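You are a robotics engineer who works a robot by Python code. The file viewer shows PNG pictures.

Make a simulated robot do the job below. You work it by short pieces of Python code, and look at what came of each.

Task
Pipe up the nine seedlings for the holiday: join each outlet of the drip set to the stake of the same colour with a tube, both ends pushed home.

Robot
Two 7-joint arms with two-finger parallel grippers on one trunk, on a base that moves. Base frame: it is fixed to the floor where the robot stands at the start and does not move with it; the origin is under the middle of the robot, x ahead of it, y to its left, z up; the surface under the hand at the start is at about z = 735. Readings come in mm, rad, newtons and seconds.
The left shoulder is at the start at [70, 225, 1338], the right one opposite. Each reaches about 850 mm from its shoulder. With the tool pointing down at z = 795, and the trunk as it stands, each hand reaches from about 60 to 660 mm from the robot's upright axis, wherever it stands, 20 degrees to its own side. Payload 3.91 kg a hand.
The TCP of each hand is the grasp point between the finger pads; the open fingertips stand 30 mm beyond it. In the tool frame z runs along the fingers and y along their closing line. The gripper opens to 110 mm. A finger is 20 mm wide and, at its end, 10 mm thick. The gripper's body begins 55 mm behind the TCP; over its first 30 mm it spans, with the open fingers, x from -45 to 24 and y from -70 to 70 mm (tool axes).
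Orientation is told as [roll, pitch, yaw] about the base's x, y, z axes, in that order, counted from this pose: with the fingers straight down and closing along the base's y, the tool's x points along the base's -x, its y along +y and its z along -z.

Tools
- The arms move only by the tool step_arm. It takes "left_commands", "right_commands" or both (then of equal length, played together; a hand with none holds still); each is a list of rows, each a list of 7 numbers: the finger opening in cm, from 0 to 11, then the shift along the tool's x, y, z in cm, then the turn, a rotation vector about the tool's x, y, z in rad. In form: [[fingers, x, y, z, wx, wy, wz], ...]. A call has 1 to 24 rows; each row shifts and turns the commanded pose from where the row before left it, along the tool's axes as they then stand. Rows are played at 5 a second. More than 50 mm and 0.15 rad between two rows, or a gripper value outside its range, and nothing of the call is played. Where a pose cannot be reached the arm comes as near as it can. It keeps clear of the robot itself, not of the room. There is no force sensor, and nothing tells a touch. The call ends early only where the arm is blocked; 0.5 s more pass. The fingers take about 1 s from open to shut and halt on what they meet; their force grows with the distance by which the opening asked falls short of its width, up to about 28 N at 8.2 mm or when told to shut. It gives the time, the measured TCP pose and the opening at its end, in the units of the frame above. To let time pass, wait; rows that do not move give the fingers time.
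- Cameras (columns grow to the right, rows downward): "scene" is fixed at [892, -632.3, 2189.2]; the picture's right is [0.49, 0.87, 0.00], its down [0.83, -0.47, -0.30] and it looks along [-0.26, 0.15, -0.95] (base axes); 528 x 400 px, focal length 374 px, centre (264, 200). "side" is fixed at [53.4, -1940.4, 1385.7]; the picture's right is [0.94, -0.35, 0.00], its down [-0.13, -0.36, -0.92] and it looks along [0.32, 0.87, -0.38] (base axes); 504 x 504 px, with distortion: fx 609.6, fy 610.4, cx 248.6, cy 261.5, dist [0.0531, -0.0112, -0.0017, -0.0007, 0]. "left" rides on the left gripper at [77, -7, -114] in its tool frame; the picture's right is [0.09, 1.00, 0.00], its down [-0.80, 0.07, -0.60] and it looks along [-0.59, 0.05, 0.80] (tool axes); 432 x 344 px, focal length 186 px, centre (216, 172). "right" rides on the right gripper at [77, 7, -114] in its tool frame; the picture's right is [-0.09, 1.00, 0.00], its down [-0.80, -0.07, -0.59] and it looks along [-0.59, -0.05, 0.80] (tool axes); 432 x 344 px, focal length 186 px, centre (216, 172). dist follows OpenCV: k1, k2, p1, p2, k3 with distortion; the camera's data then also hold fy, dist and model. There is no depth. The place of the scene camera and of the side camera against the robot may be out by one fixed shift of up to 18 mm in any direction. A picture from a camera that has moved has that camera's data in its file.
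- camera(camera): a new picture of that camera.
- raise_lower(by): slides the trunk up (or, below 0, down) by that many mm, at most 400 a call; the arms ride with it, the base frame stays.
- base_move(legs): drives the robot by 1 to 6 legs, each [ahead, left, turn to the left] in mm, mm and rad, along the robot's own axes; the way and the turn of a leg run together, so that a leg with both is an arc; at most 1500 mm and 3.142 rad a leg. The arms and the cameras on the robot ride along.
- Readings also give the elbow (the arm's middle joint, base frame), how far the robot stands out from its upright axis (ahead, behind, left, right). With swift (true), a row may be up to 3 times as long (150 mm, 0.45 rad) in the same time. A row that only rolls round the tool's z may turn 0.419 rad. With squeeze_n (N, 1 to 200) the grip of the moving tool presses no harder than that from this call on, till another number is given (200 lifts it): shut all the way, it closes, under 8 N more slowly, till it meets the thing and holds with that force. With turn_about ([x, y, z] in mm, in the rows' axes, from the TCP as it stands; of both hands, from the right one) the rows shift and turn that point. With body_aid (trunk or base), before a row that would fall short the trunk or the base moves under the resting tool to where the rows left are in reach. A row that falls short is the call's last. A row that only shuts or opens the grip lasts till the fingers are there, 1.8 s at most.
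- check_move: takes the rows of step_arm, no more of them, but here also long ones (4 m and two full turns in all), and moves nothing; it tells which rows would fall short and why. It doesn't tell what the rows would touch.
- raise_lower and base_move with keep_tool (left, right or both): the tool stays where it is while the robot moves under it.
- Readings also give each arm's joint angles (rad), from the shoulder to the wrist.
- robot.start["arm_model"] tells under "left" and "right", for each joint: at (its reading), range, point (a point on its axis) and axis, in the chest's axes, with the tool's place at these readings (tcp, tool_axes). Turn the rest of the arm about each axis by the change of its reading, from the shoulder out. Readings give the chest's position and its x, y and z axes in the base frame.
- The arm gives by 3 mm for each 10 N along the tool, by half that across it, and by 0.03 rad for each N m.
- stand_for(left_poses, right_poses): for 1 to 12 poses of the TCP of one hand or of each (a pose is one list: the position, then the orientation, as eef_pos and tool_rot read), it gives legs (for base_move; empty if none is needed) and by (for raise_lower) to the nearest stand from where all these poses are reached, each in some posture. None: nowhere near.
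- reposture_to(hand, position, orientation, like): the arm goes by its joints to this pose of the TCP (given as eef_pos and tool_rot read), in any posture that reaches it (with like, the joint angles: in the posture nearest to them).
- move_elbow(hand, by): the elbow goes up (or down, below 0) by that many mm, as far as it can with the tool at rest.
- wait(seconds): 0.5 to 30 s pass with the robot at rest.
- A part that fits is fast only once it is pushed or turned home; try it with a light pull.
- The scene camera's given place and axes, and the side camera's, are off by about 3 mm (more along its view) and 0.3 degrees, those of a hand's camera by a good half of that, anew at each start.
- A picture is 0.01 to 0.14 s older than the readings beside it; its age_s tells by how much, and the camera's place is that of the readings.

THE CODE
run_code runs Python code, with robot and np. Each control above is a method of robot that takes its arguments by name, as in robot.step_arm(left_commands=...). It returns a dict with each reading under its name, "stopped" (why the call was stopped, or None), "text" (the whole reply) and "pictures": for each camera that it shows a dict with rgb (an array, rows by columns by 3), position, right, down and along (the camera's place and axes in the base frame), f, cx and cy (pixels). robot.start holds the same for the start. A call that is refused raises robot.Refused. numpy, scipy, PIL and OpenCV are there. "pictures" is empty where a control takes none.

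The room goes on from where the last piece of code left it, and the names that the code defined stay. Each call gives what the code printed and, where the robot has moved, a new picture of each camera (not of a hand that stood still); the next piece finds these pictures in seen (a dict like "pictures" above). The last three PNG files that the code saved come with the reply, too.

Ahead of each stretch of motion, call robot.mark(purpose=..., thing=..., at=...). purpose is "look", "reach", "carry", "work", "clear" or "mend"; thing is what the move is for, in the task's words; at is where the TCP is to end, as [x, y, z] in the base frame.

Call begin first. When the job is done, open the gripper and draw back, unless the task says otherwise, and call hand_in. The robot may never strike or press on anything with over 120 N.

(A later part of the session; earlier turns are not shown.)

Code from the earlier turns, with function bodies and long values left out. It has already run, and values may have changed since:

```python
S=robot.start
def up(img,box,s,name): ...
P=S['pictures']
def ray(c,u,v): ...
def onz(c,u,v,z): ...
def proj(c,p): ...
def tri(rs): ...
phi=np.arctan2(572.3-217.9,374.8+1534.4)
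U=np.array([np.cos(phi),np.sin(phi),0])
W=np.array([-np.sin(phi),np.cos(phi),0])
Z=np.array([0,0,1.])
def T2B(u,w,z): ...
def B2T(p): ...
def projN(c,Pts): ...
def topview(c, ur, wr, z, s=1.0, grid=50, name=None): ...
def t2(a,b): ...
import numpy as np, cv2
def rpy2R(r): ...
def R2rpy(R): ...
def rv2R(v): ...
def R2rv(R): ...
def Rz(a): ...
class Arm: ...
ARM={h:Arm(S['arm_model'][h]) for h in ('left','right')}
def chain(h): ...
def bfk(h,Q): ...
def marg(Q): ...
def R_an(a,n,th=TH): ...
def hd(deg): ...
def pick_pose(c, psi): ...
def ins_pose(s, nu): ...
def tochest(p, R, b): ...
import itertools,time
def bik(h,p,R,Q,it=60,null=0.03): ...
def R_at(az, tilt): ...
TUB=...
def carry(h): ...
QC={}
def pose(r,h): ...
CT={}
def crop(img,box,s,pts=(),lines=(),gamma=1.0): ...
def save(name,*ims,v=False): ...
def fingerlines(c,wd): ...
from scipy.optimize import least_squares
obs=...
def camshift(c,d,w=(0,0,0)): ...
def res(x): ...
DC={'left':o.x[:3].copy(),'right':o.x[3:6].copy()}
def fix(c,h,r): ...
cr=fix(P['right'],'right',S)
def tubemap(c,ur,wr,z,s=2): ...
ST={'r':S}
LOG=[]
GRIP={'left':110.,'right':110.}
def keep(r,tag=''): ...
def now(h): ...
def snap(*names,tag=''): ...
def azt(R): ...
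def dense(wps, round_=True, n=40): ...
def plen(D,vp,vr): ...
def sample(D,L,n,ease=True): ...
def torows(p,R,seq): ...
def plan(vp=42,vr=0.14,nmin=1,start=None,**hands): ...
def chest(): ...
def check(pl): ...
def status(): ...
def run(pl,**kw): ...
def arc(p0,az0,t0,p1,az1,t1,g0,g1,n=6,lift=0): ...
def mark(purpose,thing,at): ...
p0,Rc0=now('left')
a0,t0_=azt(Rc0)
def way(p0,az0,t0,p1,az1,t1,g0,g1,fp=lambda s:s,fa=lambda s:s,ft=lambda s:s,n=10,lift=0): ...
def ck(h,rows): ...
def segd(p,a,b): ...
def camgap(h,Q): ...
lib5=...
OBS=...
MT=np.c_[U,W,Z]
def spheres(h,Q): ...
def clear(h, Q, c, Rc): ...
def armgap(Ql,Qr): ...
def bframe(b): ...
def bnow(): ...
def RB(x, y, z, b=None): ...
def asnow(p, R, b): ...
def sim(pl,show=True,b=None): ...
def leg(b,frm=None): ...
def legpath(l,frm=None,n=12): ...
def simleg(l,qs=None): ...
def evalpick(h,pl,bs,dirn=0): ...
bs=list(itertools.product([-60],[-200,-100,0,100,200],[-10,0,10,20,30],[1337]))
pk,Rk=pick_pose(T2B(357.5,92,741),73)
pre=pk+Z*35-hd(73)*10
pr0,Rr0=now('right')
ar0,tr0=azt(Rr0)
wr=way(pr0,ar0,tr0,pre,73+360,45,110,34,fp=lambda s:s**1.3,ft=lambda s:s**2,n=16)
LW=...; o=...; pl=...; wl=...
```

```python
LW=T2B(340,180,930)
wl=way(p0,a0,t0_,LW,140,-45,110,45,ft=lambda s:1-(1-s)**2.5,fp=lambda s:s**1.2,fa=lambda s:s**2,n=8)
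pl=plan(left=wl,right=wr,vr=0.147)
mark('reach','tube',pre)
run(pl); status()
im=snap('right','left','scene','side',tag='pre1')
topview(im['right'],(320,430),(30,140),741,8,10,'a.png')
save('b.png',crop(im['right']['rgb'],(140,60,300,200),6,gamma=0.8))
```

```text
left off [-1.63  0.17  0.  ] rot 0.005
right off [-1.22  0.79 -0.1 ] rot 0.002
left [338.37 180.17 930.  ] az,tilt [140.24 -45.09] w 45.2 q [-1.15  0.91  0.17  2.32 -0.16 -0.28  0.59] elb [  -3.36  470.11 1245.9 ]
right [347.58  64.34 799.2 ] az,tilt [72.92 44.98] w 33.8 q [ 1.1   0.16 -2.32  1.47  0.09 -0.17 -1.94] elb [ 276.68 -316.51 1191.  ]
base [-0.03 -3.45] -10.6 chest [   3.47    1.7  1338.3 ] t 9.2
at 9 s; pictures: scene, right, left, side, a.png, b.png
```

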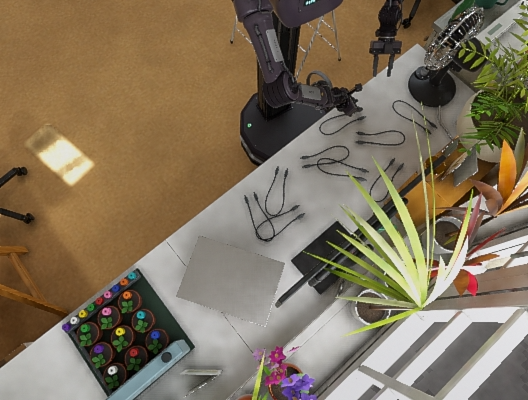

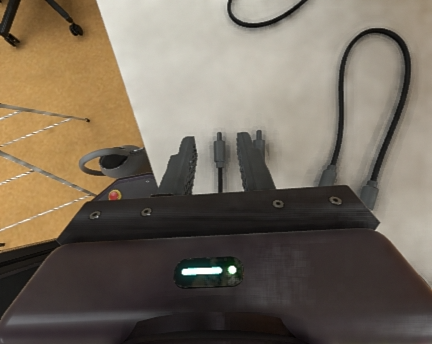

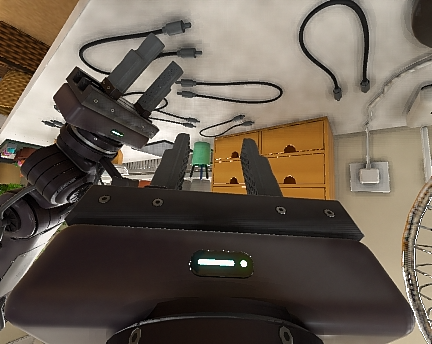

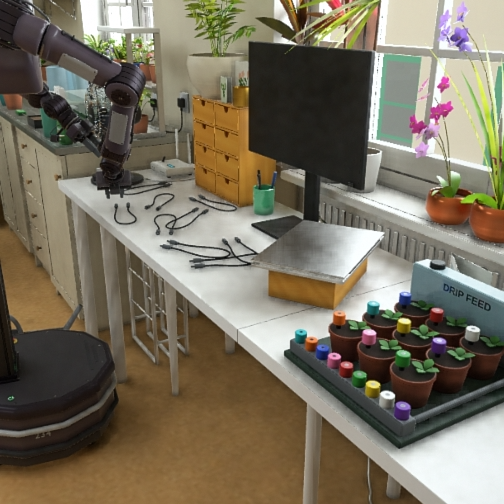

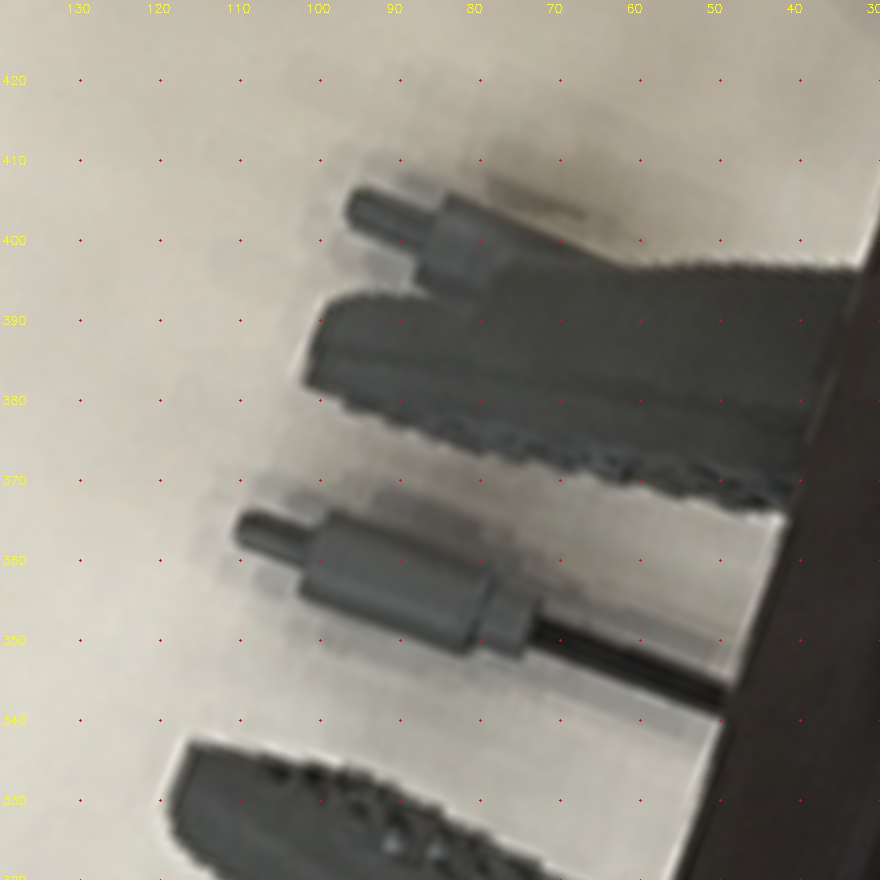

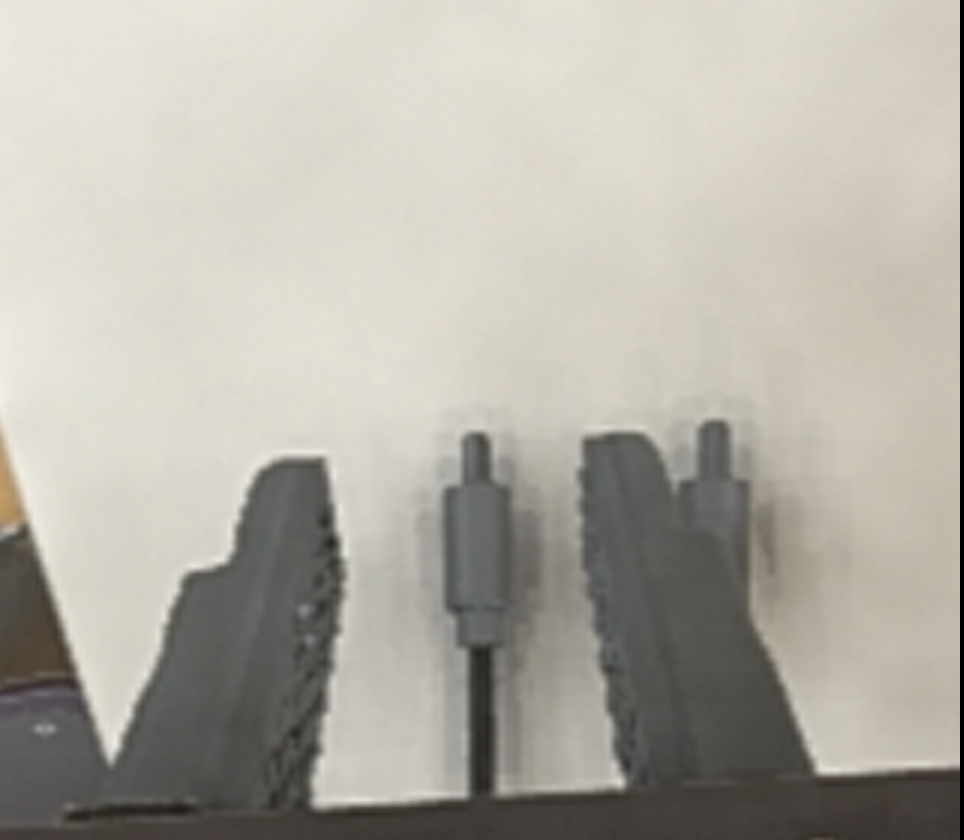

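```python
lib6=r'''
from scipy.ndimage import map_coordinates
PLUG=dict(nose=(0,10,2.25),body=(-20.3,0,5.6),collar=(-26.3,-20.3,3.9))
def basis(a):
    e=np.cross(a,[0,0,1.]) if abs(a[2])<0.9 else np.cross(a,[1.,0,0]); e/=np.linalg.norm(e); return e,np.cross(a,e)
def hull(c,pts): return cv2.convexHull(projN(c,pts).astype(np.float32))
def cylpts(o,a,s0,s1,r,n=32):
    e,f=basis(a); t=np.arange(n)*2*np.pi/n; ring=r*(np.cos(t)[:,None]*e+np.sin(t)[:,None]*f)
    return np.vstack([o+a*s0+ring,o+a*s1+ring])
def contour(c,o,a,cyls,occ=(),skip=()):
    H={k:hull(c,cylpts(o,a,*v)) for k,v in cyls.items()}; X=[];N=[];K=[]
    v=np.asarray(c['position'])-o; vp=v-(v@a)*a; dist=np.linalg.norm(vp); e=vp/dist; f=np.cross(a,e); mmpx=np.linalg.norm(v)/c['f']
    for k,(s0,s1,r) in cyls.items():
        if k in skip: continue
        ca=min(r/dist,0.99); sa=np.sqrt(1-ca*ca); cen=projN(c,(o+a*(s0+s1)/2)[None])[0]; P_=[];T_=[]
        for sg in (-1,1):
            for s in np.linspace(s0+0.8,s1-0.8,max(2,int((s1-s0)/mmpx))): P_.append(o+a*s+r*(ca*e+sg*sa*f)); T_.append(a)
        for s in (s0,s1):
            m=max(10,int(2*np.pi*r/mmpx))
            for t in (np.arange(m)+0.5)*2*np.pi/m: P_.append(o+a*s+r*(np.cos(t)*e+np.sin(t)*f)); T_.append(-np.sin(t)*e+np.cos(t)*f)
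        P_=np.array(P_); uv=projN(c,P_); tg=projN(c,P_+0.05*np.array(T_))-uv; nn=np.c_[tg[:,1],-tg[:,0]]; nn/=np.linalg.norm(nn,axis=1)[:,None]+1e-12
        nn*=np.sign(((uv-cen)*nn).sum(1))[:,None]
        for x,q,n_ in zip(P_,uv,nn):
            if cv2.pointPolygonTest(H[k],tuple(map(float,q)),True)>0.12: continue
            if any(cv2.pointPolygonTest(h_,tuple(map(float,q+n_*0.8)),True)>-0.3 for kk,h_ in H.items() if kk!=k): continue
            if any(cv2.pointPolygonTest(h_,tuple(map(float,q)),True)>-1.5 for h_ in occ): continue
            X.append(x);N.append(n_);K.append(k)
    return np.array(X).reshape(-1,3),np.array(N).reshape(-1,2),np.array(K)
def fimg(c):
    if 'F' not in c: c['F']=[cv2.GaussianBlur(c['rgb'][...,i].astype(np.float32),(0,0),0.4) for i in range(3)]
    return c['F']
def profile(c,uv,nn,ts):
    q=uv[:,None]+nn[:,None]*ts[None,:,None]-0.5
    return np.stack([map_coordinates(F,[q[...,1],q[...,0]],order=1,mode='nearest') for F in fimg(c)],-1)
def edges(c,uv,nn,rng,pol=0):
    ts=np.arange(-rng,rng+0.01,0.1); g=profile(c,uv,nn,ts+0.6)-profile(c,uv,nn,ts-0.6)
    g=np.linalg.norm(g,axis=-1)/1.732 if not pol else np.maximum(pol*g.mean(-1),0)
    i=(g*np.exp(-0.5*(ts/(rng*1.2))**2)).argmax(1); mx=g[np.arange(len(g)),i]
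    w=np.maximum(g-0.7*mx[:,None],0)*(np.abs(ts[None]-ts[i][:,None])<1.0)
    return (w*ts).sum(1)/(w.sum(1)+1e-9),mx
def boxpts(x,y,z): return np.array(list(itertools.product(x,y,z)),float)
def handocc(c,p,R,wd):
    o=[]
    for s in (-1,1):
        y=s*wd/2
        o.append(boxpts((-10,10),(y,y+s*10),(5,30))); o.append(boxpts((-10,10),(y,y+s*15),(-55,6)))
    o.append(boxpts((-24,24),(-70,70),(-85,-55)))
    return [hull(c,b@R.T+p) for b in o]
def fitobj(views,par,x0,cyls,prior=None,rngs=(3,2,1.2,1.0),skip=(),pol=0,minc=8,out=None):
    # views: [(cam,occluders)], par(x,i)->(o,a); prior: sigmas round x0
    x=np.array(x0,float); prior=np.full(len(x),50.) if prior is None else np.array(prior,float)
    for rng in rngs:
        D=[]
        for i,(c,occ) in enumerate(views):
            o,a=par(x,i); X,N,K=contour(c,o,a,cyls,occ,skip)
            if len(X)==0: continue
            uv=projN(c,X); ok=(uv[:,0]>2)&(uv[:,1]>2)&(uv[:,0]<c['rgb'].shape[1]-2)&(uv[:,1]<c['rgb'].shape[0]-2)
            t,mx=edges(c,uv,N,rng,pol); ok&=mx>minc
            D.append((i,c,X[ok]-o,a,N[ok],(uv+N*t[:,None])[ok],np.sqrt(np.minimum(mx[ok]/30,1)),K[ok]))
        def f(y):
            r=[]
            for i,c,Xl,a0,N,q,w,K in D:
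                o,a=par(y,i); Rr=rv2R(np.cross(a0,a)); r.append(((projN(c,Xl@Rr.T+o)-q)*N).sum(1)*w/0.35)
            return np.concatenate(r)
        def g(y):
            r=f(y); r=np.sign(r)*np.sqrt(2*np.log1p(r*r/2)*(1 if rng<1.5 else 1)) if rng<1.5 else r/np.sqrt(1+np.abs(r)/2)
            return np.r_[r*0.6,(y-x0)/prior]
        s=least_squares(g,x); x=s.x
    sd=np.sqrt(np.diag(np.linalg.inv(s.jac.T@s.jac))); r=f(x)*0.35
    if out is not None: out['D']=D; out['r']=r; out['cov']=np.linalg.inv(s.jac.T@s.jac)
    return x,sd,(len(r),float(np.sqrt(np.mean(np.minimum(r*r,1)))))
def show(c,objs,half=30,s=8,gamma=0.75,cen=None,occ=(),rot=False):
    pts=[]
    for o,a,cyls in objs:
        X,N,K=contour(c,o,a,cyls,occ); pts+=list(projN(c,X)) if len(X) else []
    if cen is None: cen=projN(c,objs[0][0][None])[0]
    hx,hy=(half,half) if np.isscalar(half) else half
    x0,y0=int(cen[0]-hx),int(cen[1]-hy); im=crop(c['rgb'],(x0,y0,x0+2*hx,y0+2*hy),s,gamma=gamma)
    for p in pts: cv2.circle(im,(int(((p[0]-x0)*s-0.5)*16),int(((p[1]-y0)*s-0.5)*16)),14,(255,0,0),-1,cv2.LINE_AA,4)
    return im[::-1,::-1] if rot else im
PLUGT=dict(PLUG,tube=(-45,-26.3,2.0))
def occs(c,hands=None):
    o=[]
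    for h in (hands or [c['name']]):
        if h==c.get('name'): o+=handocc(c,c['tp'],c['tR'],c['wd'])
        else: o+=handocc(c,*now(h),ST['r'][h+'_gripper_width'])
    return o
def fit_table(c,u,w,psi,z=740.6):
    par=lambda x,i:(T2B(x[0],x[1],z)+hd(x[2])*10.15,hd(x[2])); oc=occs(c) if 'tp' in c else []
    best=None
    o,a=par([u,w,psi],0); X,N,K=contour(c,o,a,PLUGT,oc,('tube',))
    for dps in (-8,0,8):
        Xr=(X-T2B(u,w,z))@Rz(np.radians(dps)).T
        for du in np.arange(-9,9.1,1):
            for dw in np.arange(-9,9.1,1):
                uv=projN(c,Xr+T2B(u+du,w+dw,z)); pr=profile(c,uv,N,np.array([-1.,1.])).mean(-1); sc=np.minimum(pr[:,1]-pr[:,0],60).mean()
                if best is None or sc>best[0]: best=(sc,[u+du,w+dw,psi+dps])
    out={}; x,sd,q=fitobj([(c,oc)],par,best[1],PLUGT,skip=('tube',),pol=1,rngs=(2,1.2,1),out=out)
    K=out['D'][0][7]; print('plug',x,'sd',sd,q,{k:round(float(out['r'][K==k].mean()),2) for k in set(K)})
    return x,show(c,[(*par(x,0),PLUG)],cen=projN(c,T2B(x[0],x[1],z)[None])[0],occ=oc)
'''
exec(lib6)
x,i1=fit_table(im['right'],357.5,92,73)
x2,i2=fit_table(im['left'],357.5,92,73)
cr['name']='x'
x3,i3=fit_table(cr,357.5,92,73)
save('a.png',i1,i2,i3)
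c=im['right']; ct=camshift(CT['right'],DC['right']); L=fingerlines(ct,c['wd'])
save('b.png',crop(c['rgb'],(170,120,270,190),10,lines=L,gamma=0.7))
```

```text
plug [357.06  90.74  69.5 ] sd [0.12 0.18 0.56] (85, 0.4031620198307333) {np.str_('body'): -0.35, np.str_('nose'): -0.3, np.str_('collar'): -0.19}
plug [361.04  85.71  66.69] sd [0.17 0.26 0.79] (65, 0.5497918678599781) {np.str_('body'): -0.28, np.str_('nose'): -0.32, np.str_('collar'): 0.04}
plug [357.62  87.95  70.3 ] sd [0.25 0.46 0.81] (37, 0.4613421782244243) {np.str_('body'): -0.49, np.str_('nose'): -0.22, np.str_('collar'): -0.31}
at 9 s; pictures: a.png, b.png
```

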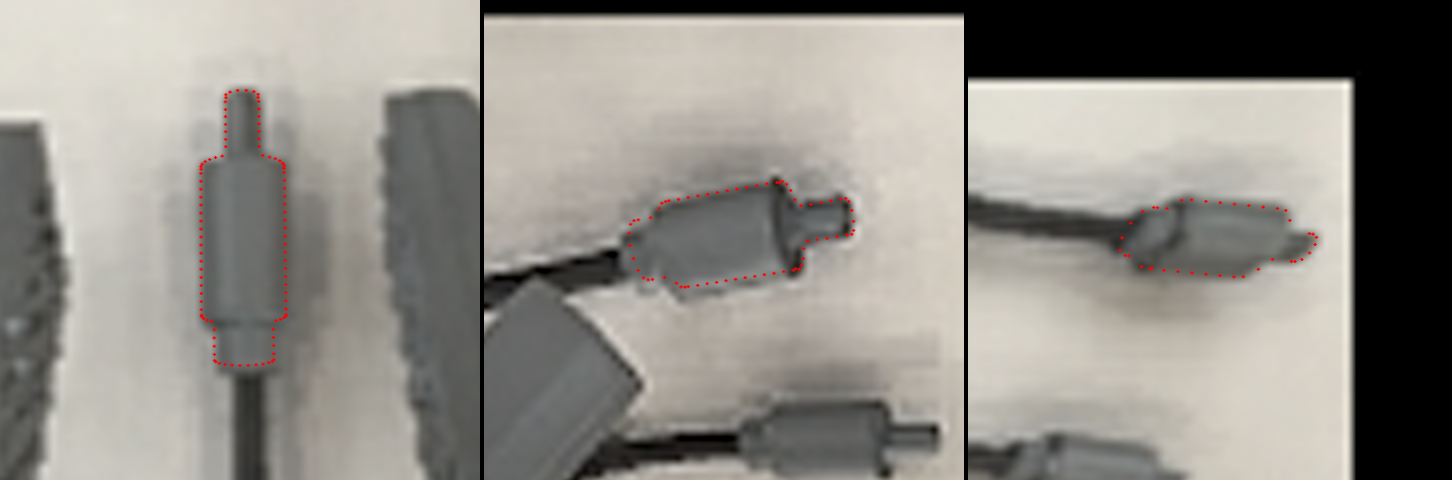

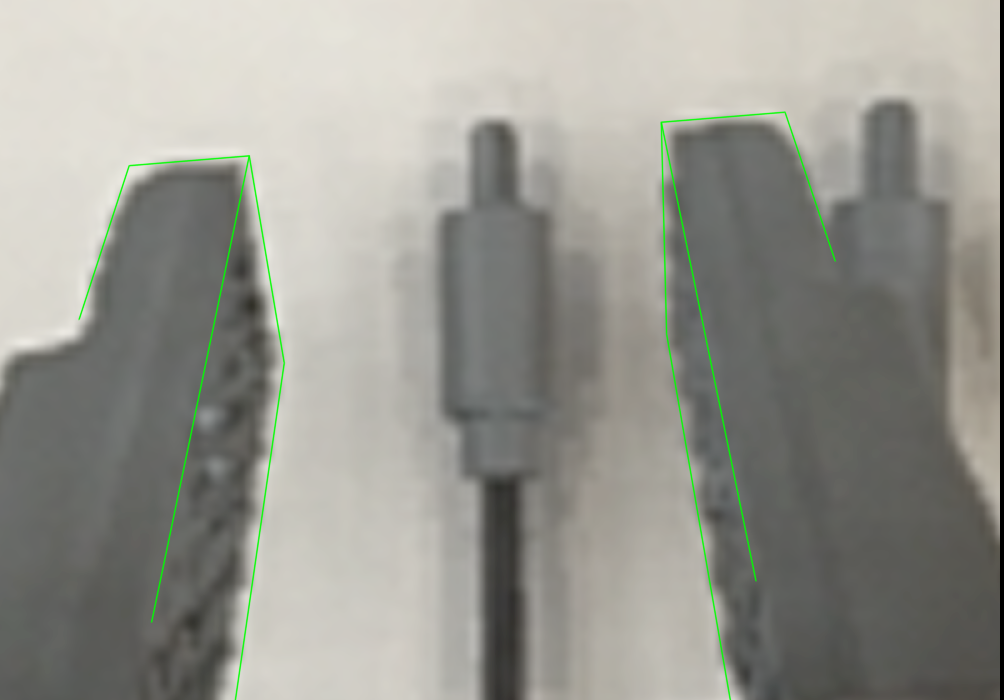

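```python
PLUG=dict(nose=(0,10,2.5),body=(-20.3,0,6.0),collar=(-26.6,-20.3,4.1)); PLUGT=dict(PLUG,tube=(-45,-26.6,2.0))
def handview(c,h,r):
    c=dict(c); c['raw']=np.array(c['position']); c['name']=h; p,R=pose(r,h); c['tp']=p; c['tR']=R; c['wd']=r[h+'_gripper_width']; c['position']=c['raw']+R@DC[h]; return c
VL0=handview(P['left'],'left',S); VR0=handview(P['right'],'right',S); VL1=im['left']; VR1=im['right']
import io,contextlib
PO=[]; tiles=[]
for vn,c in (('L0',VL0),('R0',VR0),('L1',VL1),('R1',VR1)):
    oc=occs(c); row=[]
    for tn,pls in TUB.items():
        for ip,pl_ in enumerate(pls):
            uv=projN(c,T2B(pl_[0],pl_[1],741)[None])[0]
            if not(10<uv[0]<422 and 8<uv[1]<200): continue
            if any(cv2.pointPolygonTest(h_,tuple(map(float,uv)),True)>-3 for h_ in oc): continue
            try:
                with contextlib.redirect_stdout(io.StringIO()): x,i1=fit_table(c,*pl_,z=741)
            except Exception as e: continue
            i1=cv2.resize(i1[80:400,80:400],(150,150),interpolation=cv2.INTER_AREA); cv2.putText(i1,'%d %s %s%d'%(len(PO),vn,tn,ip),(2,14),0,0.45,(255,255,0),1)
            PO.append((vn,c,(tn,ip),projN(c,T2B(x[0],x[1],741)[None])[0],x)); tiles.append(i1)
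while len(tiles)%9: tiles.append(np.zeros((150,150,3),np.uint8))
save('a.png',np.vstack([np.hstack(tiles[i:i+9]) for i in range(0,len(tiles),9)]))
for i,o in enumerate(PO): print(i,o[0],o[2],o[4])
ct=camshift(CT['left'],DC['left']); L=fingerlines(ct,VL1['wd'])
save('b.png',crop(VL1['rgb'],(165,120,265,190),10,lines=L,gamma=0.7))
```

```text
0 L0 ('T2', 0) [ 477.16   -9.45 -133.26]
1 L0 ('T2', 1) [ 448.04   18.75 -134.88]
2 L0 ('T3', 0) [620.16 287.33   3.98]
3 L0 ('T3', 1) [622.11 247.17   5.66]
4 L0 ('T6', 0) [667.19  36.13  92.5 ]
5 L0 ('T6', 1) [626.22  28.7  100.92]
6 R0 ('T1', 0) [396.38  74.65  67.73]
7 R0 ('T1', 1) [357.44  87.1   70.41]
8 R0 ('T2', 0) [ 475.42   -9.99 -133.76]
9 R0 ('T2', 1) [ 446.63   19.35 -138.52]
10 R0 ('T4', 0) [ 412.17 -258.32 -118.79]
11 R0 ('T4', 1) [ 376.82 -238.92 -117.66]
12 R0 ('T6', 0) [665.66  38.04  92.82]
13 R0 ('T6', 1) [624.58  28.85 101.8 ]
14 R0 ('T7', 0) [ 381.35 -344.99  126.78]
15 R0 ('T7', 1) [ 348.53 -368.19  125.21]
16 R0 ('T8', 0) [ 379.2  -505.99  161.32]
17 R0 ('T8', 1) [ 365.43 -543.73  160.39]
18 R0 ('T9', 0) [ 555.75 -420.7    82.11]
19 R0 ('T9', 1) [ 516.09 -415.47   81.26]
20 L1 ('T1', 0) [400.43  69.86  60.28]
21 L1 ('T1', 1) [361.34  85.14  69.7 ]
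22 L1 ('T2', 0) [ 480.4   -13.44 -131.33]
23 L1 ('T2', 1) [ 452.02   14.28 -125.71]
24 L1 ('T3', 0) [626.14 287.09   4.29]
25 L1 ('T3', 1) [632.44 245.71  -0.53]
26 L1 ('T4', 0) [ 419.74 -249.1  -128.33]
27 L1 ('T4', 1) [ 380.13 -235.55 -102.62]
28 L1 ('T5', 0) [583.06 -94.47  35.81]
29 L1 ('T5', 1) [ 605.41 -129.66   33.22]
30 L1 ('T6', 0) [674.79  30.41  87.1 ]
31 L1 ('T6', 1) [631.82  25.18 100.18]
32 L1 ('T7', 0) [ 372.11 -355.44  112.41]
33 L1 ('T7', 1) [ 351.03 -376.21  123.78]
34 L1 ('T8', 0) [ 381.75 -512.24  157.26]
35 L1 ('T8', 1) [ 368.87 -553.43  157.33]
36 L1 ('T9', 0) [ 558.86 -423.28  108.01]
37 L1 ('T9', 1) [ 512.6  -416.7   102.03]
38 R1 ('T1', 1) [357.17  90.28  69.91]
39 R1 ('T2', 1) [ 446.28   21.66 -134.96]
at 9 s; pictures: a.png, b.png
```

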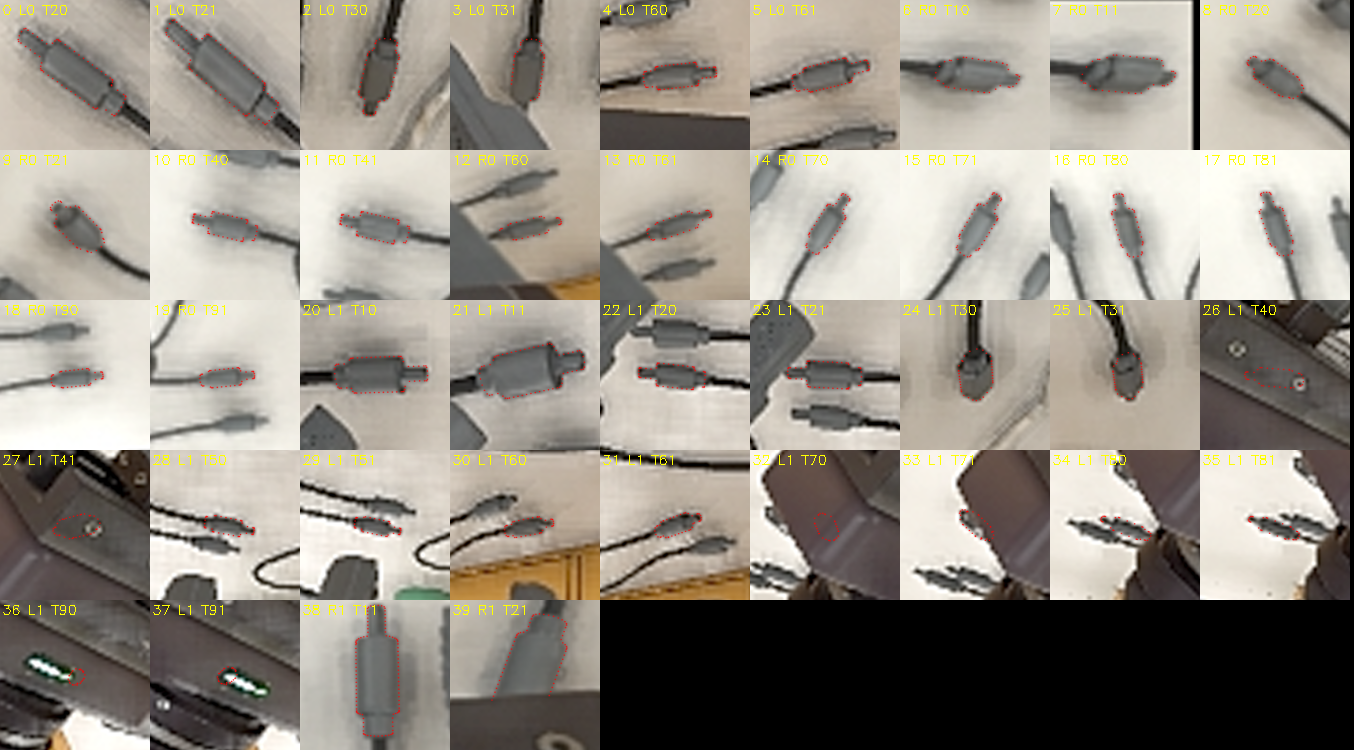

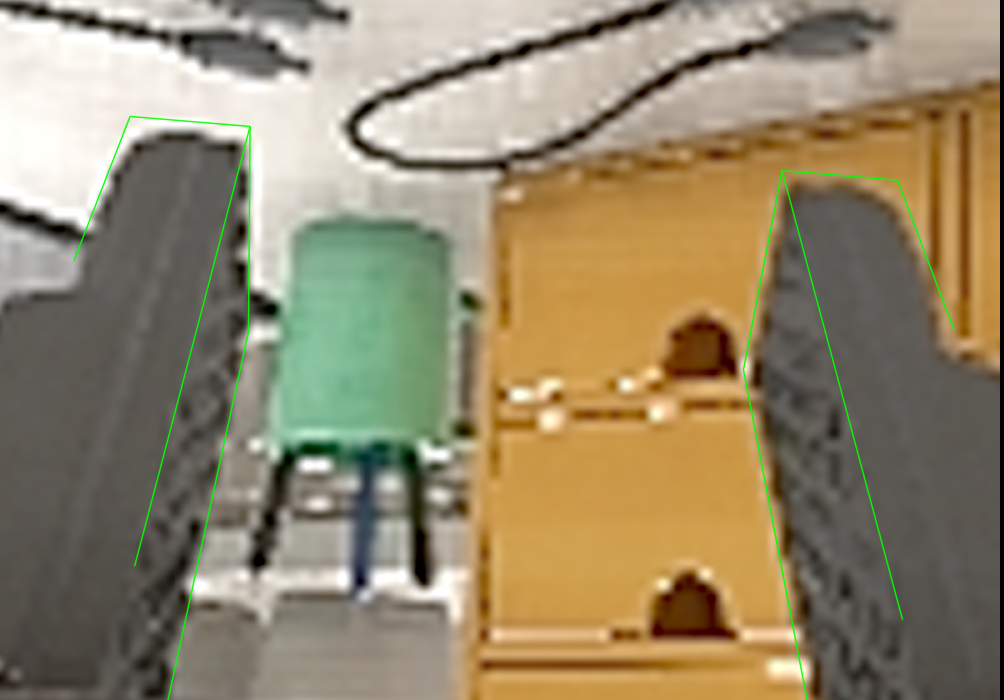

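```python
bad={26,27,32,33,34,35,36,37,39}
good=[o for i,o in enumerate(PO) if i not in bad]
keys=sorted({o[2] for o in good}); vns=['L0','R0','L1','R1']; VV=dict(zip(vns,[VL0,VR0,VL1,VR1]))
def ctool(c):
    p,R=c['tp'],c['tR']; return dict(position=R.T@(c['raw']-p),right=R.T@c['right'],down=R.T@c['down'],along=R.T@c['along'],f=c['f'],cx=c['cx'],cy=c['cy'])
for v in vns: print(v,ctool(VV[v])['position'],ctool(VV[v])['along']*100)
FO=[('left',110.1,obs['left'],[0,1,2,3]),('right',110.2,obs['right'],[0,1,2,3]),('left',45.2,np.array([(189.6,134.6),(189.3,152.5),(244.3,138.7),(241.0,156.5)]),[0,1,2,3]),('right',33.8,np.array([(194.0,136.5),(197.4,156.0),(237.2,133.1)]),[0,1,2])]
def toworld(ct,p,R): return dict(ct,position=p+R@ct['position'],right=R@ct['right'],down=R@ct['down'],along=R@ct['along'])
def res(x,ret=False):
    E={'left':camshift(CT['left'],x[0:3],x[3:6]),'right':camshift(CT['right'],x[6:9],x[9:12])}
    hw,zt,gap,zz=x[12:16]; pn=x[16:40].reshape(4,6); XY=x[40:].reshape(-1,2); r=[]
    for h,wd,ob,idx in FO:
        y=(wd+gap)/2; X=np.array([[hw,-y,zt],[-hw,-y,zt],[hw,y,zt],[-hw,y,zt]])[idx]; r.append((projN(E[h],X)-ob).ravel()/0.4)
    rp=[]
    for vn,c,k,uv,_ in good:
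        i=vns.index(vn); cw=toworld(E[c['name']],c['tp']+pn[i,:3],rv2R(pn[i,3:])@c['tR'])
        rp.append((projN(cw,T2B(*XY[keys.index(k)],zz)[None])[0]-uv)/0.35)
    if ret: return np.array(rp)*0.35,np.concatenate(r)*0.4
    return np.concatenate(r+rp+[x[0:3]/3,x[3:6]/0.003,x[6:9]/3,x[9:12]/0.003,[(zt-29.3)/0.5,gap/1.5,(zz-741)/3],(pn/np.array([.6,.6,.6,.0012,.0012,.0012])).ravel()])
x0=np.r_[np.zeros(12),9.2,29.3,0,741,np.zeros(24),np.array([TUB[k[0]][k[1]][:2] for k in keys],float).ravel()]
o=least_squares(res,x0,loss='soft_l1',f_scale=1.5); sd=np.sqrt(np.diag(np.linalg.inv(o.jac.T@o.jac)))
np.set_printoptions(precision=2)
print('L',o.x[:3],o.x[3:6]*1000,'R',o.x[6:9],o.x[9:12]*1000,'geo',o.x[12:16]); print(sd[:3],sd[6:9],sd[12:16]); print(o.x[16:40].reshape(4,6)*[1,1,1,1000,1000,1000])
a,b=res(o.x,True); print(a.T,b); print(dict(zip(keys,o.x[40:].reshape(-1,2))))
```

```text
L0 [  77.52   -7.18 -114.95] [-59.26   5.46  80.36]
R0 [  76.71    7.39 -114.63] [-59.24  -5.22  80.4 ]
L1 [  76.03   -5.69 -116.2 ] [-59.29   5.17  80.36]
R1 [  79.74    7.22 -115.4 ] [-59.13  -5.07  80.49]
L [ 1.67 -0.39 -2.42] [-1.67  1.1   0.23] R [-0.54 -0.69  1.7 ] [1.49 0.26 1.68] geo [  9.33  29.51   2.16 742.32]
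[0.54 0.48 0.78] [0.52 0.41 0.78] [0.12 0.49 0.39 0.86]
[[-0.37  0.15 -0.18  0.13  0.33  0.05]
 [ 0.05 -0.23 -0.01 -0.32 -0.07 -0.18]
 [ 0.01 -0.09  0.1  -0.08 -0.05 -0.03]
 [ 0.31  0.16  0.04  0.04 -0.07 -0.03]]
[[-0.09  0.08  0.12 -0.13  0.1   0.04 -0.46  0.21  0.3  -0.17 -0.   -0.   -0.38  0.2   0.    0.    0.    0.    0.    0.    0.31 -0.23 -0.08 -0.   -0.03  0.04
   0.   -0.    0.22 -0.25  0.09]
 [-0.03 -0.01 -0.17  0.18 -0.17 -0.03 -0.14 -0.08  0.09  0.05 -0.   -0.    0.08  0.09 -0.   -0.   -0.   -0.   -0.   -0.   -0.24  0.2   0.25 -0.21  0.46 -0.6
   0.   -0.   -0.14  0.25 -0.08]] [ 0.03 -0.13  0.37  0.1   0.17  0.17  0.28  0.14 -0.15 -0.13  0.04 -0.22  0.18  0.24 -0.04 -0.51 -0.21 -0.58 -0.01  0.34 -0.2  -0.21 -0.51  0.24  0.07  0.42
 -0.02 -0.1  -0.12  0.29]
{('T1', 0): array([395.23,  73.92]), ('T1', 1): array([356.69,  87.62]), ('T2', 0): array([475.11,  -9.44]), ('T2', 1): array([445.96,  19.03]), ('T3', 0): array([618.6 , 288.72]), ('T3', 1): array([621.16, 248.06]), ('T4', 0): array([ 411.06, -258.77]), ('T4', 1): array([ 375.63, -239.25]), ('T5', 0): array([575.97, -87.96]), ('T5', 1): array([ 598.1 , -122.52]), ('T6', 0): array([665.27,  36.63]), ('T6', 1): array([624.56,  29.  ]), ('T7', 0): array([ 380.03, -345.69]), ('T7', 1): array([ 347.06, -368.92]), ('T8', 0): array([ 377.63, -507.42]), ('T8', 1): array([ 363.75, -545.34]), ('T9', 0): array([ 554.91, -422.  ]), ('T9', 1): array([ 515.12, -416.68])}
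at 9 s; pictures: none, as the robot has not moved
```

```python
for i in range(2):
    r=robot.camera(camera='right'); print(r.keys()); print(r['text']); c=r['pictures']['right']; print(c['position'],c['along'],c['age_s'])
print(VR1['raw'],seen['right']['position'],seen['left']['position'],VL1['raw'])
print(ST['r']['text'])
c_,Rc=chest()
for h in ARM:
    p,R,_,_=ARM[h].fk(np.array(ST['r'][h+'_joint angles'])); print(h,c_+Rc@p,now(h)[0])
```

```text
dict_keys(['stopped', 'text', 'taken', 'pictures'])
taken
[334.1 100.9 937.2] [-0.03  0.16 -0.99] 0.104
dict_keys(['stopped', 'text', 'taken', 'pictures'])
taken
[334.1 100.9 937.2] [-0.03  0.16 -0.99] 0.104
[334.1 100.9 937.2] [334.1 100.9 937.2] [178.4 300.4 958.2] [178.4 300.4 958.2]
clock: 9.2
left_eef_pos: [299.8, 238.9, 930.0]
left_tool_rot: [-0.002, -0.787, -0.509]
left_gripper_width: 45.2
left_joint angles: [-1.147, 0.908, 0.171, 2.32, -0.157, -0.281, 0.595]
left_elbow: [-89.1, 461.6, 1245.9]
right_eef_pos: [330.0, 126.7, 799.2]
right_tool_rot: [0.002, 0.785, -1.684]
right_gripper_width: 33.8
right_joint angles: [1.105, 0.162, -2.321, 1.468, 0.086, -0.173, -1.943]
right_elbow: [329.8, -260.7, 1191.0]
left joints allow a turn about the tool's z of: [3.491, -2.793]
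right joints allow a turn about the tool's z of: [6.109, -1.222]
trunk travel left (down, up): [-833.0, 107.0]
robot x, y, heading: [0.6, -3.4, -0.002]
stands out: [404.0, 265.0, 546.0, 333.0]
chest position: [3.1, 2.3, 1338.3]
chest axes: [[1.0, 0.0, -0.0021], [0.0, 1.0, -0.0014], [0.0021, 0.0014, 1.0]]
left [295.95 240.41 931.38] [299.8 238.9 930. ]
right [326.8  129.16 801.88] [330.  126.7 799.2]
at 9 s; pictures: none, as the robot has not moved
```

```python
EX={'left':camshift(CT['left'],o.x[0:3],o.x[3:6]),'right':camshift(CT['right'],o.x[6:9],o.x[9:12])}
for k,v in zip(keys,o.x[40:].reshape(-1,2)):
    t=list(TUB[k[0]]); t[k[1]]=(v[0],v[1],t[k[1]][2]); TUB[k[0]]=tuple(t)
def recam(c):
    w=toworld(EX[c['name']],c['tp'],c['tR'])
    for k in ('position','right','down','along'): c[k]=w[k]
    return c
def snap(*names,tag=''):
    out={}
    for n in names:
        c=dict(robot.camera(camera=n)['pictures'][n]); c['raw']=np.array(c['position']); c['name']=n; c['tag']=tag; c['st']={k:v for k,v in ST['r'].items() if k!='pictures'}
        if n in ('left','right'):
            c['tp'],c['tR']=now(n); c['wd']=ST['r'][n+'_gripper_width']; recam(c)
        LOG.append(c); out[n]=c
    return out
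for c in VV.values(): recam(c)
x,i1=fit_table(VR1,357,88,70,z=741.8)
A_SH=30.3; N_AX=-23.0
pk,Rk=pick_pose(T2B(x[0],x[1],741.5),x[2]); print(B2T(pk))
pl=plan(right=[(pk+Z*12,Rk,30),(pk,Rk,30)],vp=16); sim(pl)
mark('reach','tube',pk)
run(pl); im=snap('right','left',tag='down1'); status()
x,i1=fit_table(im['right'],*x,z=741.8); x2,i2=fit_table(im['left'],*x,z=741.8)
p,R=now('right'); a=hd(x[2]); print('shoulder a,y,n',(T2B(x[0],x[1],741.8)+a*10.15-p)@R_an(a,Z,0)[:,::-1])
save('a.png',crop(im['right']['rgb'],(180,110,260,190),8,gamma=0.7),show(im['left'],[(T2B(x2[0],x2[1],741.8)+hd(x2[2])*10.15,hd(x2[2]),PLUG)],half=40))
```

```text
plug [356.25  87.54  70.09] sd [0.1  0.17 0.46] (90, 0.24638226671365698) {np.str_('body'): -0.13, np.str_('nose'): -0.11, np.str_('collar'): -0.3}
[349.42  68.69 764.5 ]
right 4 rows; err 0.0 margin 0.28 camgap 162 q [ 0.93  0.18 -2.18  1.31  0.04 -0.14 -2.07] near {'table': 42}
arm gap 97
right off [-0.44 -0.12  0.2 ] rot 0.006
left [338.46 180.15 929.9 ] az,tilt [140.24 -45.09] w 45.2 q [-1.15  0.91  0.17  2.32 -0.16 -0.28  0.6 ] elb [  -1.63  471.72 1248.3 ]
right [348.97  68.56 764.7 ] az,tilt [70.28 44.81] w 29.9 q [ 0.93  0.18 -2.18  1.32  0.04 -0.15 -2.07] elb [ 250.01 -313.9  1146.8 ]
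base [-0.03 -3.45] -10.6 chest [   3.47    1.7  1338.  ] t 10.5
plug [356.02  88.24  69.81] sd [0.09 0.13 0.41] (110, 0.22488945143629982) {np.str_('body'): 0.01, np.str_('nose'): -0.21, np.str_('collar'): 0.1}
plug [357.25  87.76  70.79] sd [0.2  0.26 0.94] (53, 0.3448668782831464) {np.str_('body'): -0.13, np.str_('nose'): -0.31, np.str_('collar'): 0.1}
shoulder a,y,n [ 31.05  -0.18 -22.9 ]
at 11 s; pictures: scene, right, side, a.png
```

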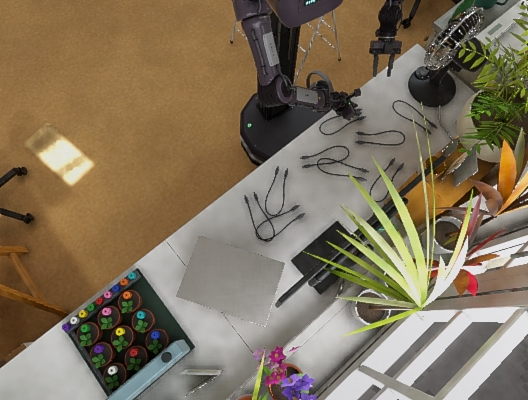

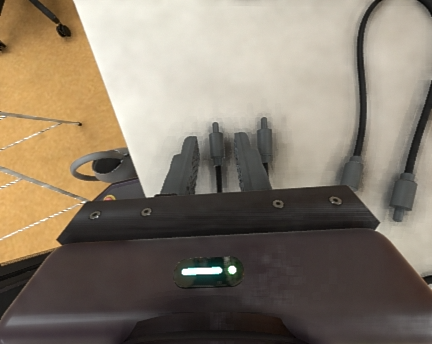

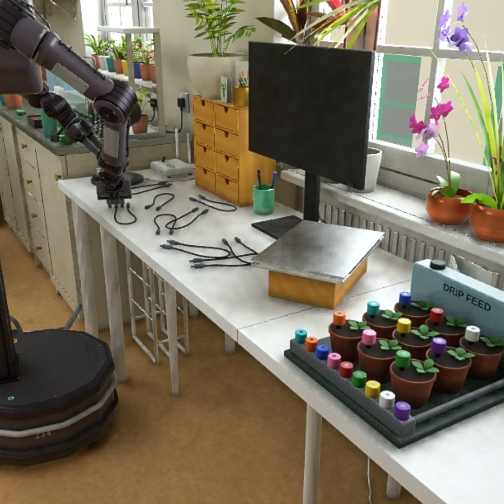

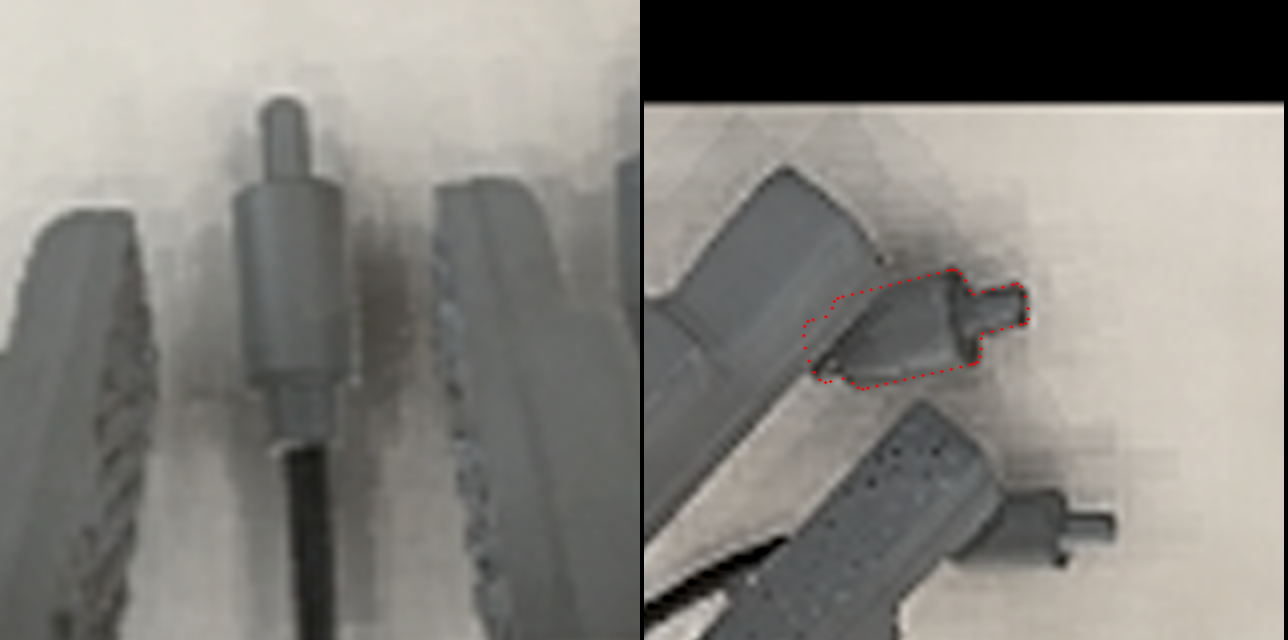

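```python
def grip(h,mm):
    r=keep(robot.step_arm(**{h+'_commands':[[mm/10,0,0,0,0,0,0]]})); GRIP[h]=mm; print(h,'width',r[h+'_gripper_width'],r['stopped'])
grip('right',0)
im=snap('right','left',tag='grip1'); status()
save('a.png',crop(im['right']['rgb'],(180,110,260,190),8,gamma=0.7),crop(im['left']['rgb'],(130,0,210,80),8,gamma=0.7))
```

```text
right width 11.6 None
left [338.48 180.25 930.  ] az,tilt [140.24 -45.09] w 45.2 q [-1.15  0.91  0.17  2.32 -0.16 -0.28  0.6 ] elb [  -1.63  471.72 1248.3 ]
right [349.12  68.23 764.8 ] az,tilt [70.35 45.21] w 11.6 q [ 0.92  0.18 -2.18  1.32  0.05 -0.14 -2.08] elb [ 248.05 -312.93 1150.3 ]
base [-0.03 -3.45] -10.6 chest [   3.49    1.79 1338.  ] t 11.7
at 12 s; pictures: scene, right, side, a.png
```

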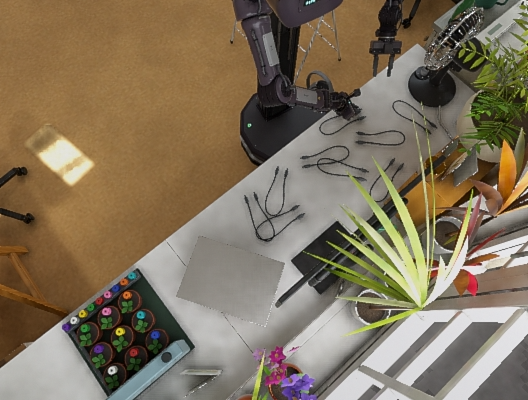

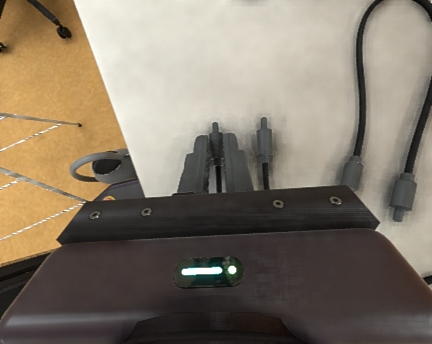

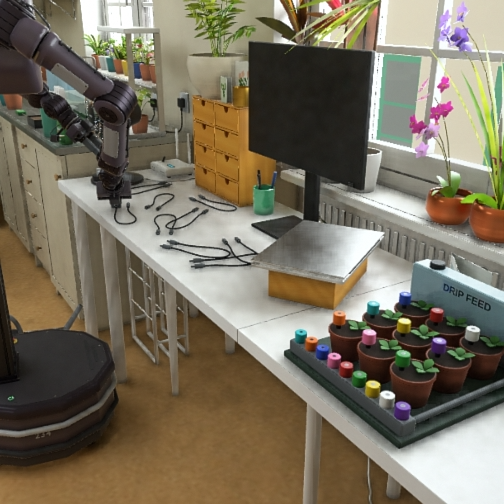

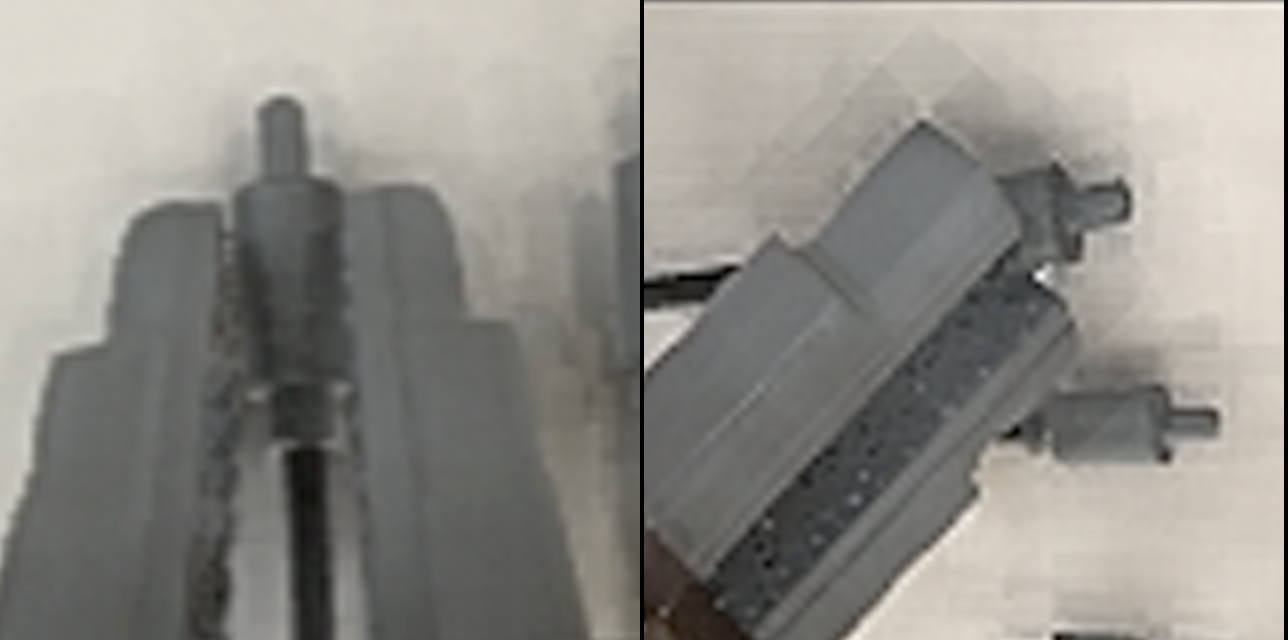

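```python
p0,R0_=now('right'); a0,t0_=azt(R0_)
HI=T2B(400,-90,1120)
def liftway(p0,a0,t0,HI,az1,t1,n=14,kz=1.0):
    out=[(p0+Z*25,R_at(a0,t0),0)]; p1=p0+Z*25
    for s in np.arange(1,n+1)/n:
        p=p1+(HI-p1)*np.array([s,s,s**kz]); out.append((p,R_at(a0+(az1-a0)*s,t0+(t1-t0)*min(1,s*1.15)),0))
    return out
for kz in (1.0,1.4):
    pl=plan(right=liftway(p0,a0,t0_,HI,-110,-35,kz=kz),vr=0.147); o_=sim(pl); check(pl); print(o_['right'][::4])
```

```text
right 26 rows; err 77.7 margin 0.01 camgap 99 q [ 0.08 -0.36 -0.29  2.17  0.44 -2.   -1.47] near {'table': 64}
arm gap 69
every row is in reach
[[ 0.95  0.23 -2.13  1.41 -0.   -0.18 -2.09]
 [ 0.82  0.32 -1.73  1.67 -0.47 -0.81 -1.73]
 [ 0.35  0.02 -0.89  1.58 -1.42 -1.41 -1.19]
 [ 0.01 -0.39 -0.36  1.65 -1.03 -2.   -1.64]
 [ 0.06 -0.39 -0.36  1.79 -0.22 -2.   -1.88]
 [ 0.09 -0.39 -0.26  1.94  0.25 -2.   -1.87]
 [ 0.08 -0.37 -0.28  2.15  0.44 -2.   -1.53]]
right 26 rows; err 62.2 margin 0.01 camgap 99 q [ 0.09 -0.35 -0.3   2.17  0.46 -2.   -1.47] near {'table': 64}
arm gap 76
every row is in reach
[[ 0.95  0.23 -2.13  1.41 -0.   -0.18 -2.09]
 [ 0.78  0.3  -1.76  1.59 -0.38 -0.77 -1.79]
 [ 0.38  0.12 -1.05  1.55 -1.02 -1.3  -1.45]
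 [ 0.05 -0.3  -0.41  1.57 -1.02 -1.87 -1.57]
 [ 0.02 -0.39 -0.29  1.73 -0.39 -2.   -1.79]
 [ 0.06 -0.39 -0.25  1.91  0.25 -2.   -1.9 ]
 [ 0.08 -0.36 -0.29  2.15  0.46 -2.   -1.54]]
at 12 s; pictures: scene, side
```

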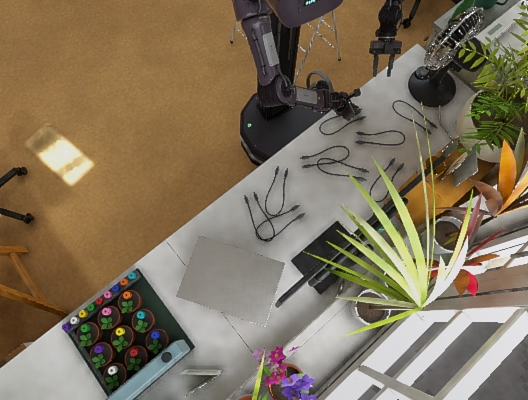

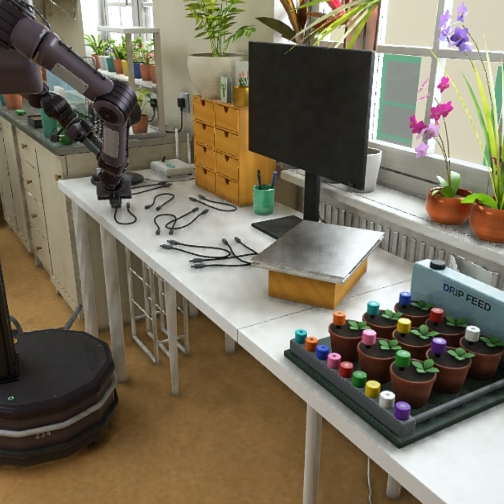

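```python
def swing(p0,Ra,p1,Rb,g0,g1,dirn=0,n=14,fp=lambda s:s,fr=lambda s:s,fs=lambda s:s,fz=None,lift=0,fg=lambda s:s):
    za,zb=Ra[:,2],Rb[:,2]; ax=np.cross(za,zb); sn=np.linalg.norm(ax); rv=ax/sn*np.arctan2(sn,za@zb) if sn>1e-9 else np.zeros(3)
    M=(rv2R(rv)@Ra).T@Rb; rho=np.arctan2(M[1,0],M[0,0])
    if dirn and np.sign(rho)!=dirn and abs(rho)>0.3: rho+=2*np.pi*dirn
    out=[]
    for s in np.arange(1,n+1)/n:
        f=np.array([fp(s),fp(s),(fz or fp)(s)]); out.append((p0+(p1-p0)*f+Z*lift*4*s*(1-s),rv2R(rv*fs(s))@Ra@Rz(rho*fr(s)),g0+(g1-g0)*fg(s)))
    return out
HI=T2B(410,-80,1120)
w_=[(p0+Z*25,R0_,0)]+swing(p0+Z*25,R0_,HI,R_at(-110,-30),0,0,dirn=1,fr=lambda s:s**1.2,fz=lambda s:1-(1-s)**1.3)
pl=plan(right=w_,vr=0.147); o_=sim(pl); check(pl); print(o_['right'][::4])
```

```text
right 24 rows; err 0.0 margin 0.39 camgap 148 q [ 1.61  0.72 -1.57  2.06 -1.05  0.06  1.53] near {'table': 64}
arm gap 100
every row is in reach
[[ 0.95  0.23 -2.13  1.41 -0.   -0.17 -2.09]
 [ 0.93  0.49 -1.73  1.76 -0.43 -0.33 -1.6 ]
 [ 0.96  0.59 -1.5   1.92 -0.75 -0.36 -0.91]
 [ 1.14  0.63 -1.46  2.01 -0.92 -0.28 -0.14]
 [ 1.32  0.67 -1.47  2.06 -1.02 -0.15  0.56]
 [ 1.5   0.71 -1.5   2.07 -1.07 -0.01  1.2 ]]
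at 12 s; pictures: scene, side
```

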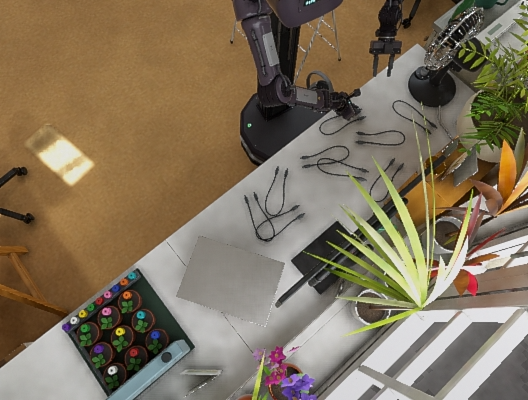

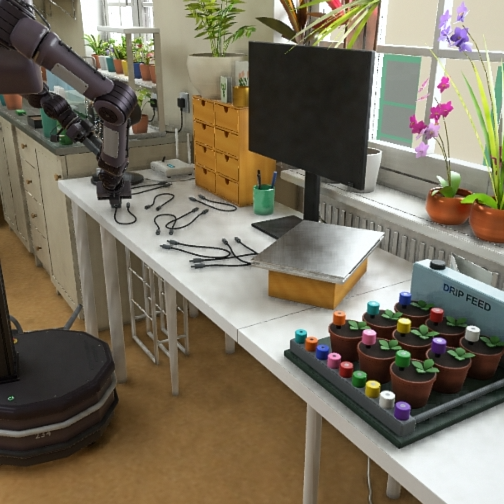

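```python
mark('carry','tube',HI)
run(pl); im=snap('right','left','side','scene',tag='hi1'); status()
save('a.png',crop(im['side']['rgb'],(60,30,230,230),5,gamma=0.8))
save('b.png',crop(im['right']['rgb'],(100,0,330,200),4,gamma=0.7)[::-1,::-1],crop(im['left']['rgb'],(90,0,260,200),4,gamma=0.7)[::-1,::-1])
```

```text
right off [ 1.48  0.36 -0.4 ] rot 0.007
left [338.66 180.12 929.8 ] az,tilt [140.32 -45.09] w 45.2 q [-1.13  0.9   0.15  2.31 -0.15 -0.28  0.59] elb [  -0.12  471.13 1247.6 ]
right [ 411.48  -79.64 1119.6 ] az,tilt [-110.19  -29.62] w 11.6 q [ 1.36  0.69 -1.3   2.05 -1.25 -0.04  1.48] elb [ 230.39 -448.07 1299.  ]
base [-0.03 -3.45] -10.6 chest [   3.82    0.31 1343.2 ] t 17.0
at 18 s; pictures: scene, right, side, a.png, b.png
```

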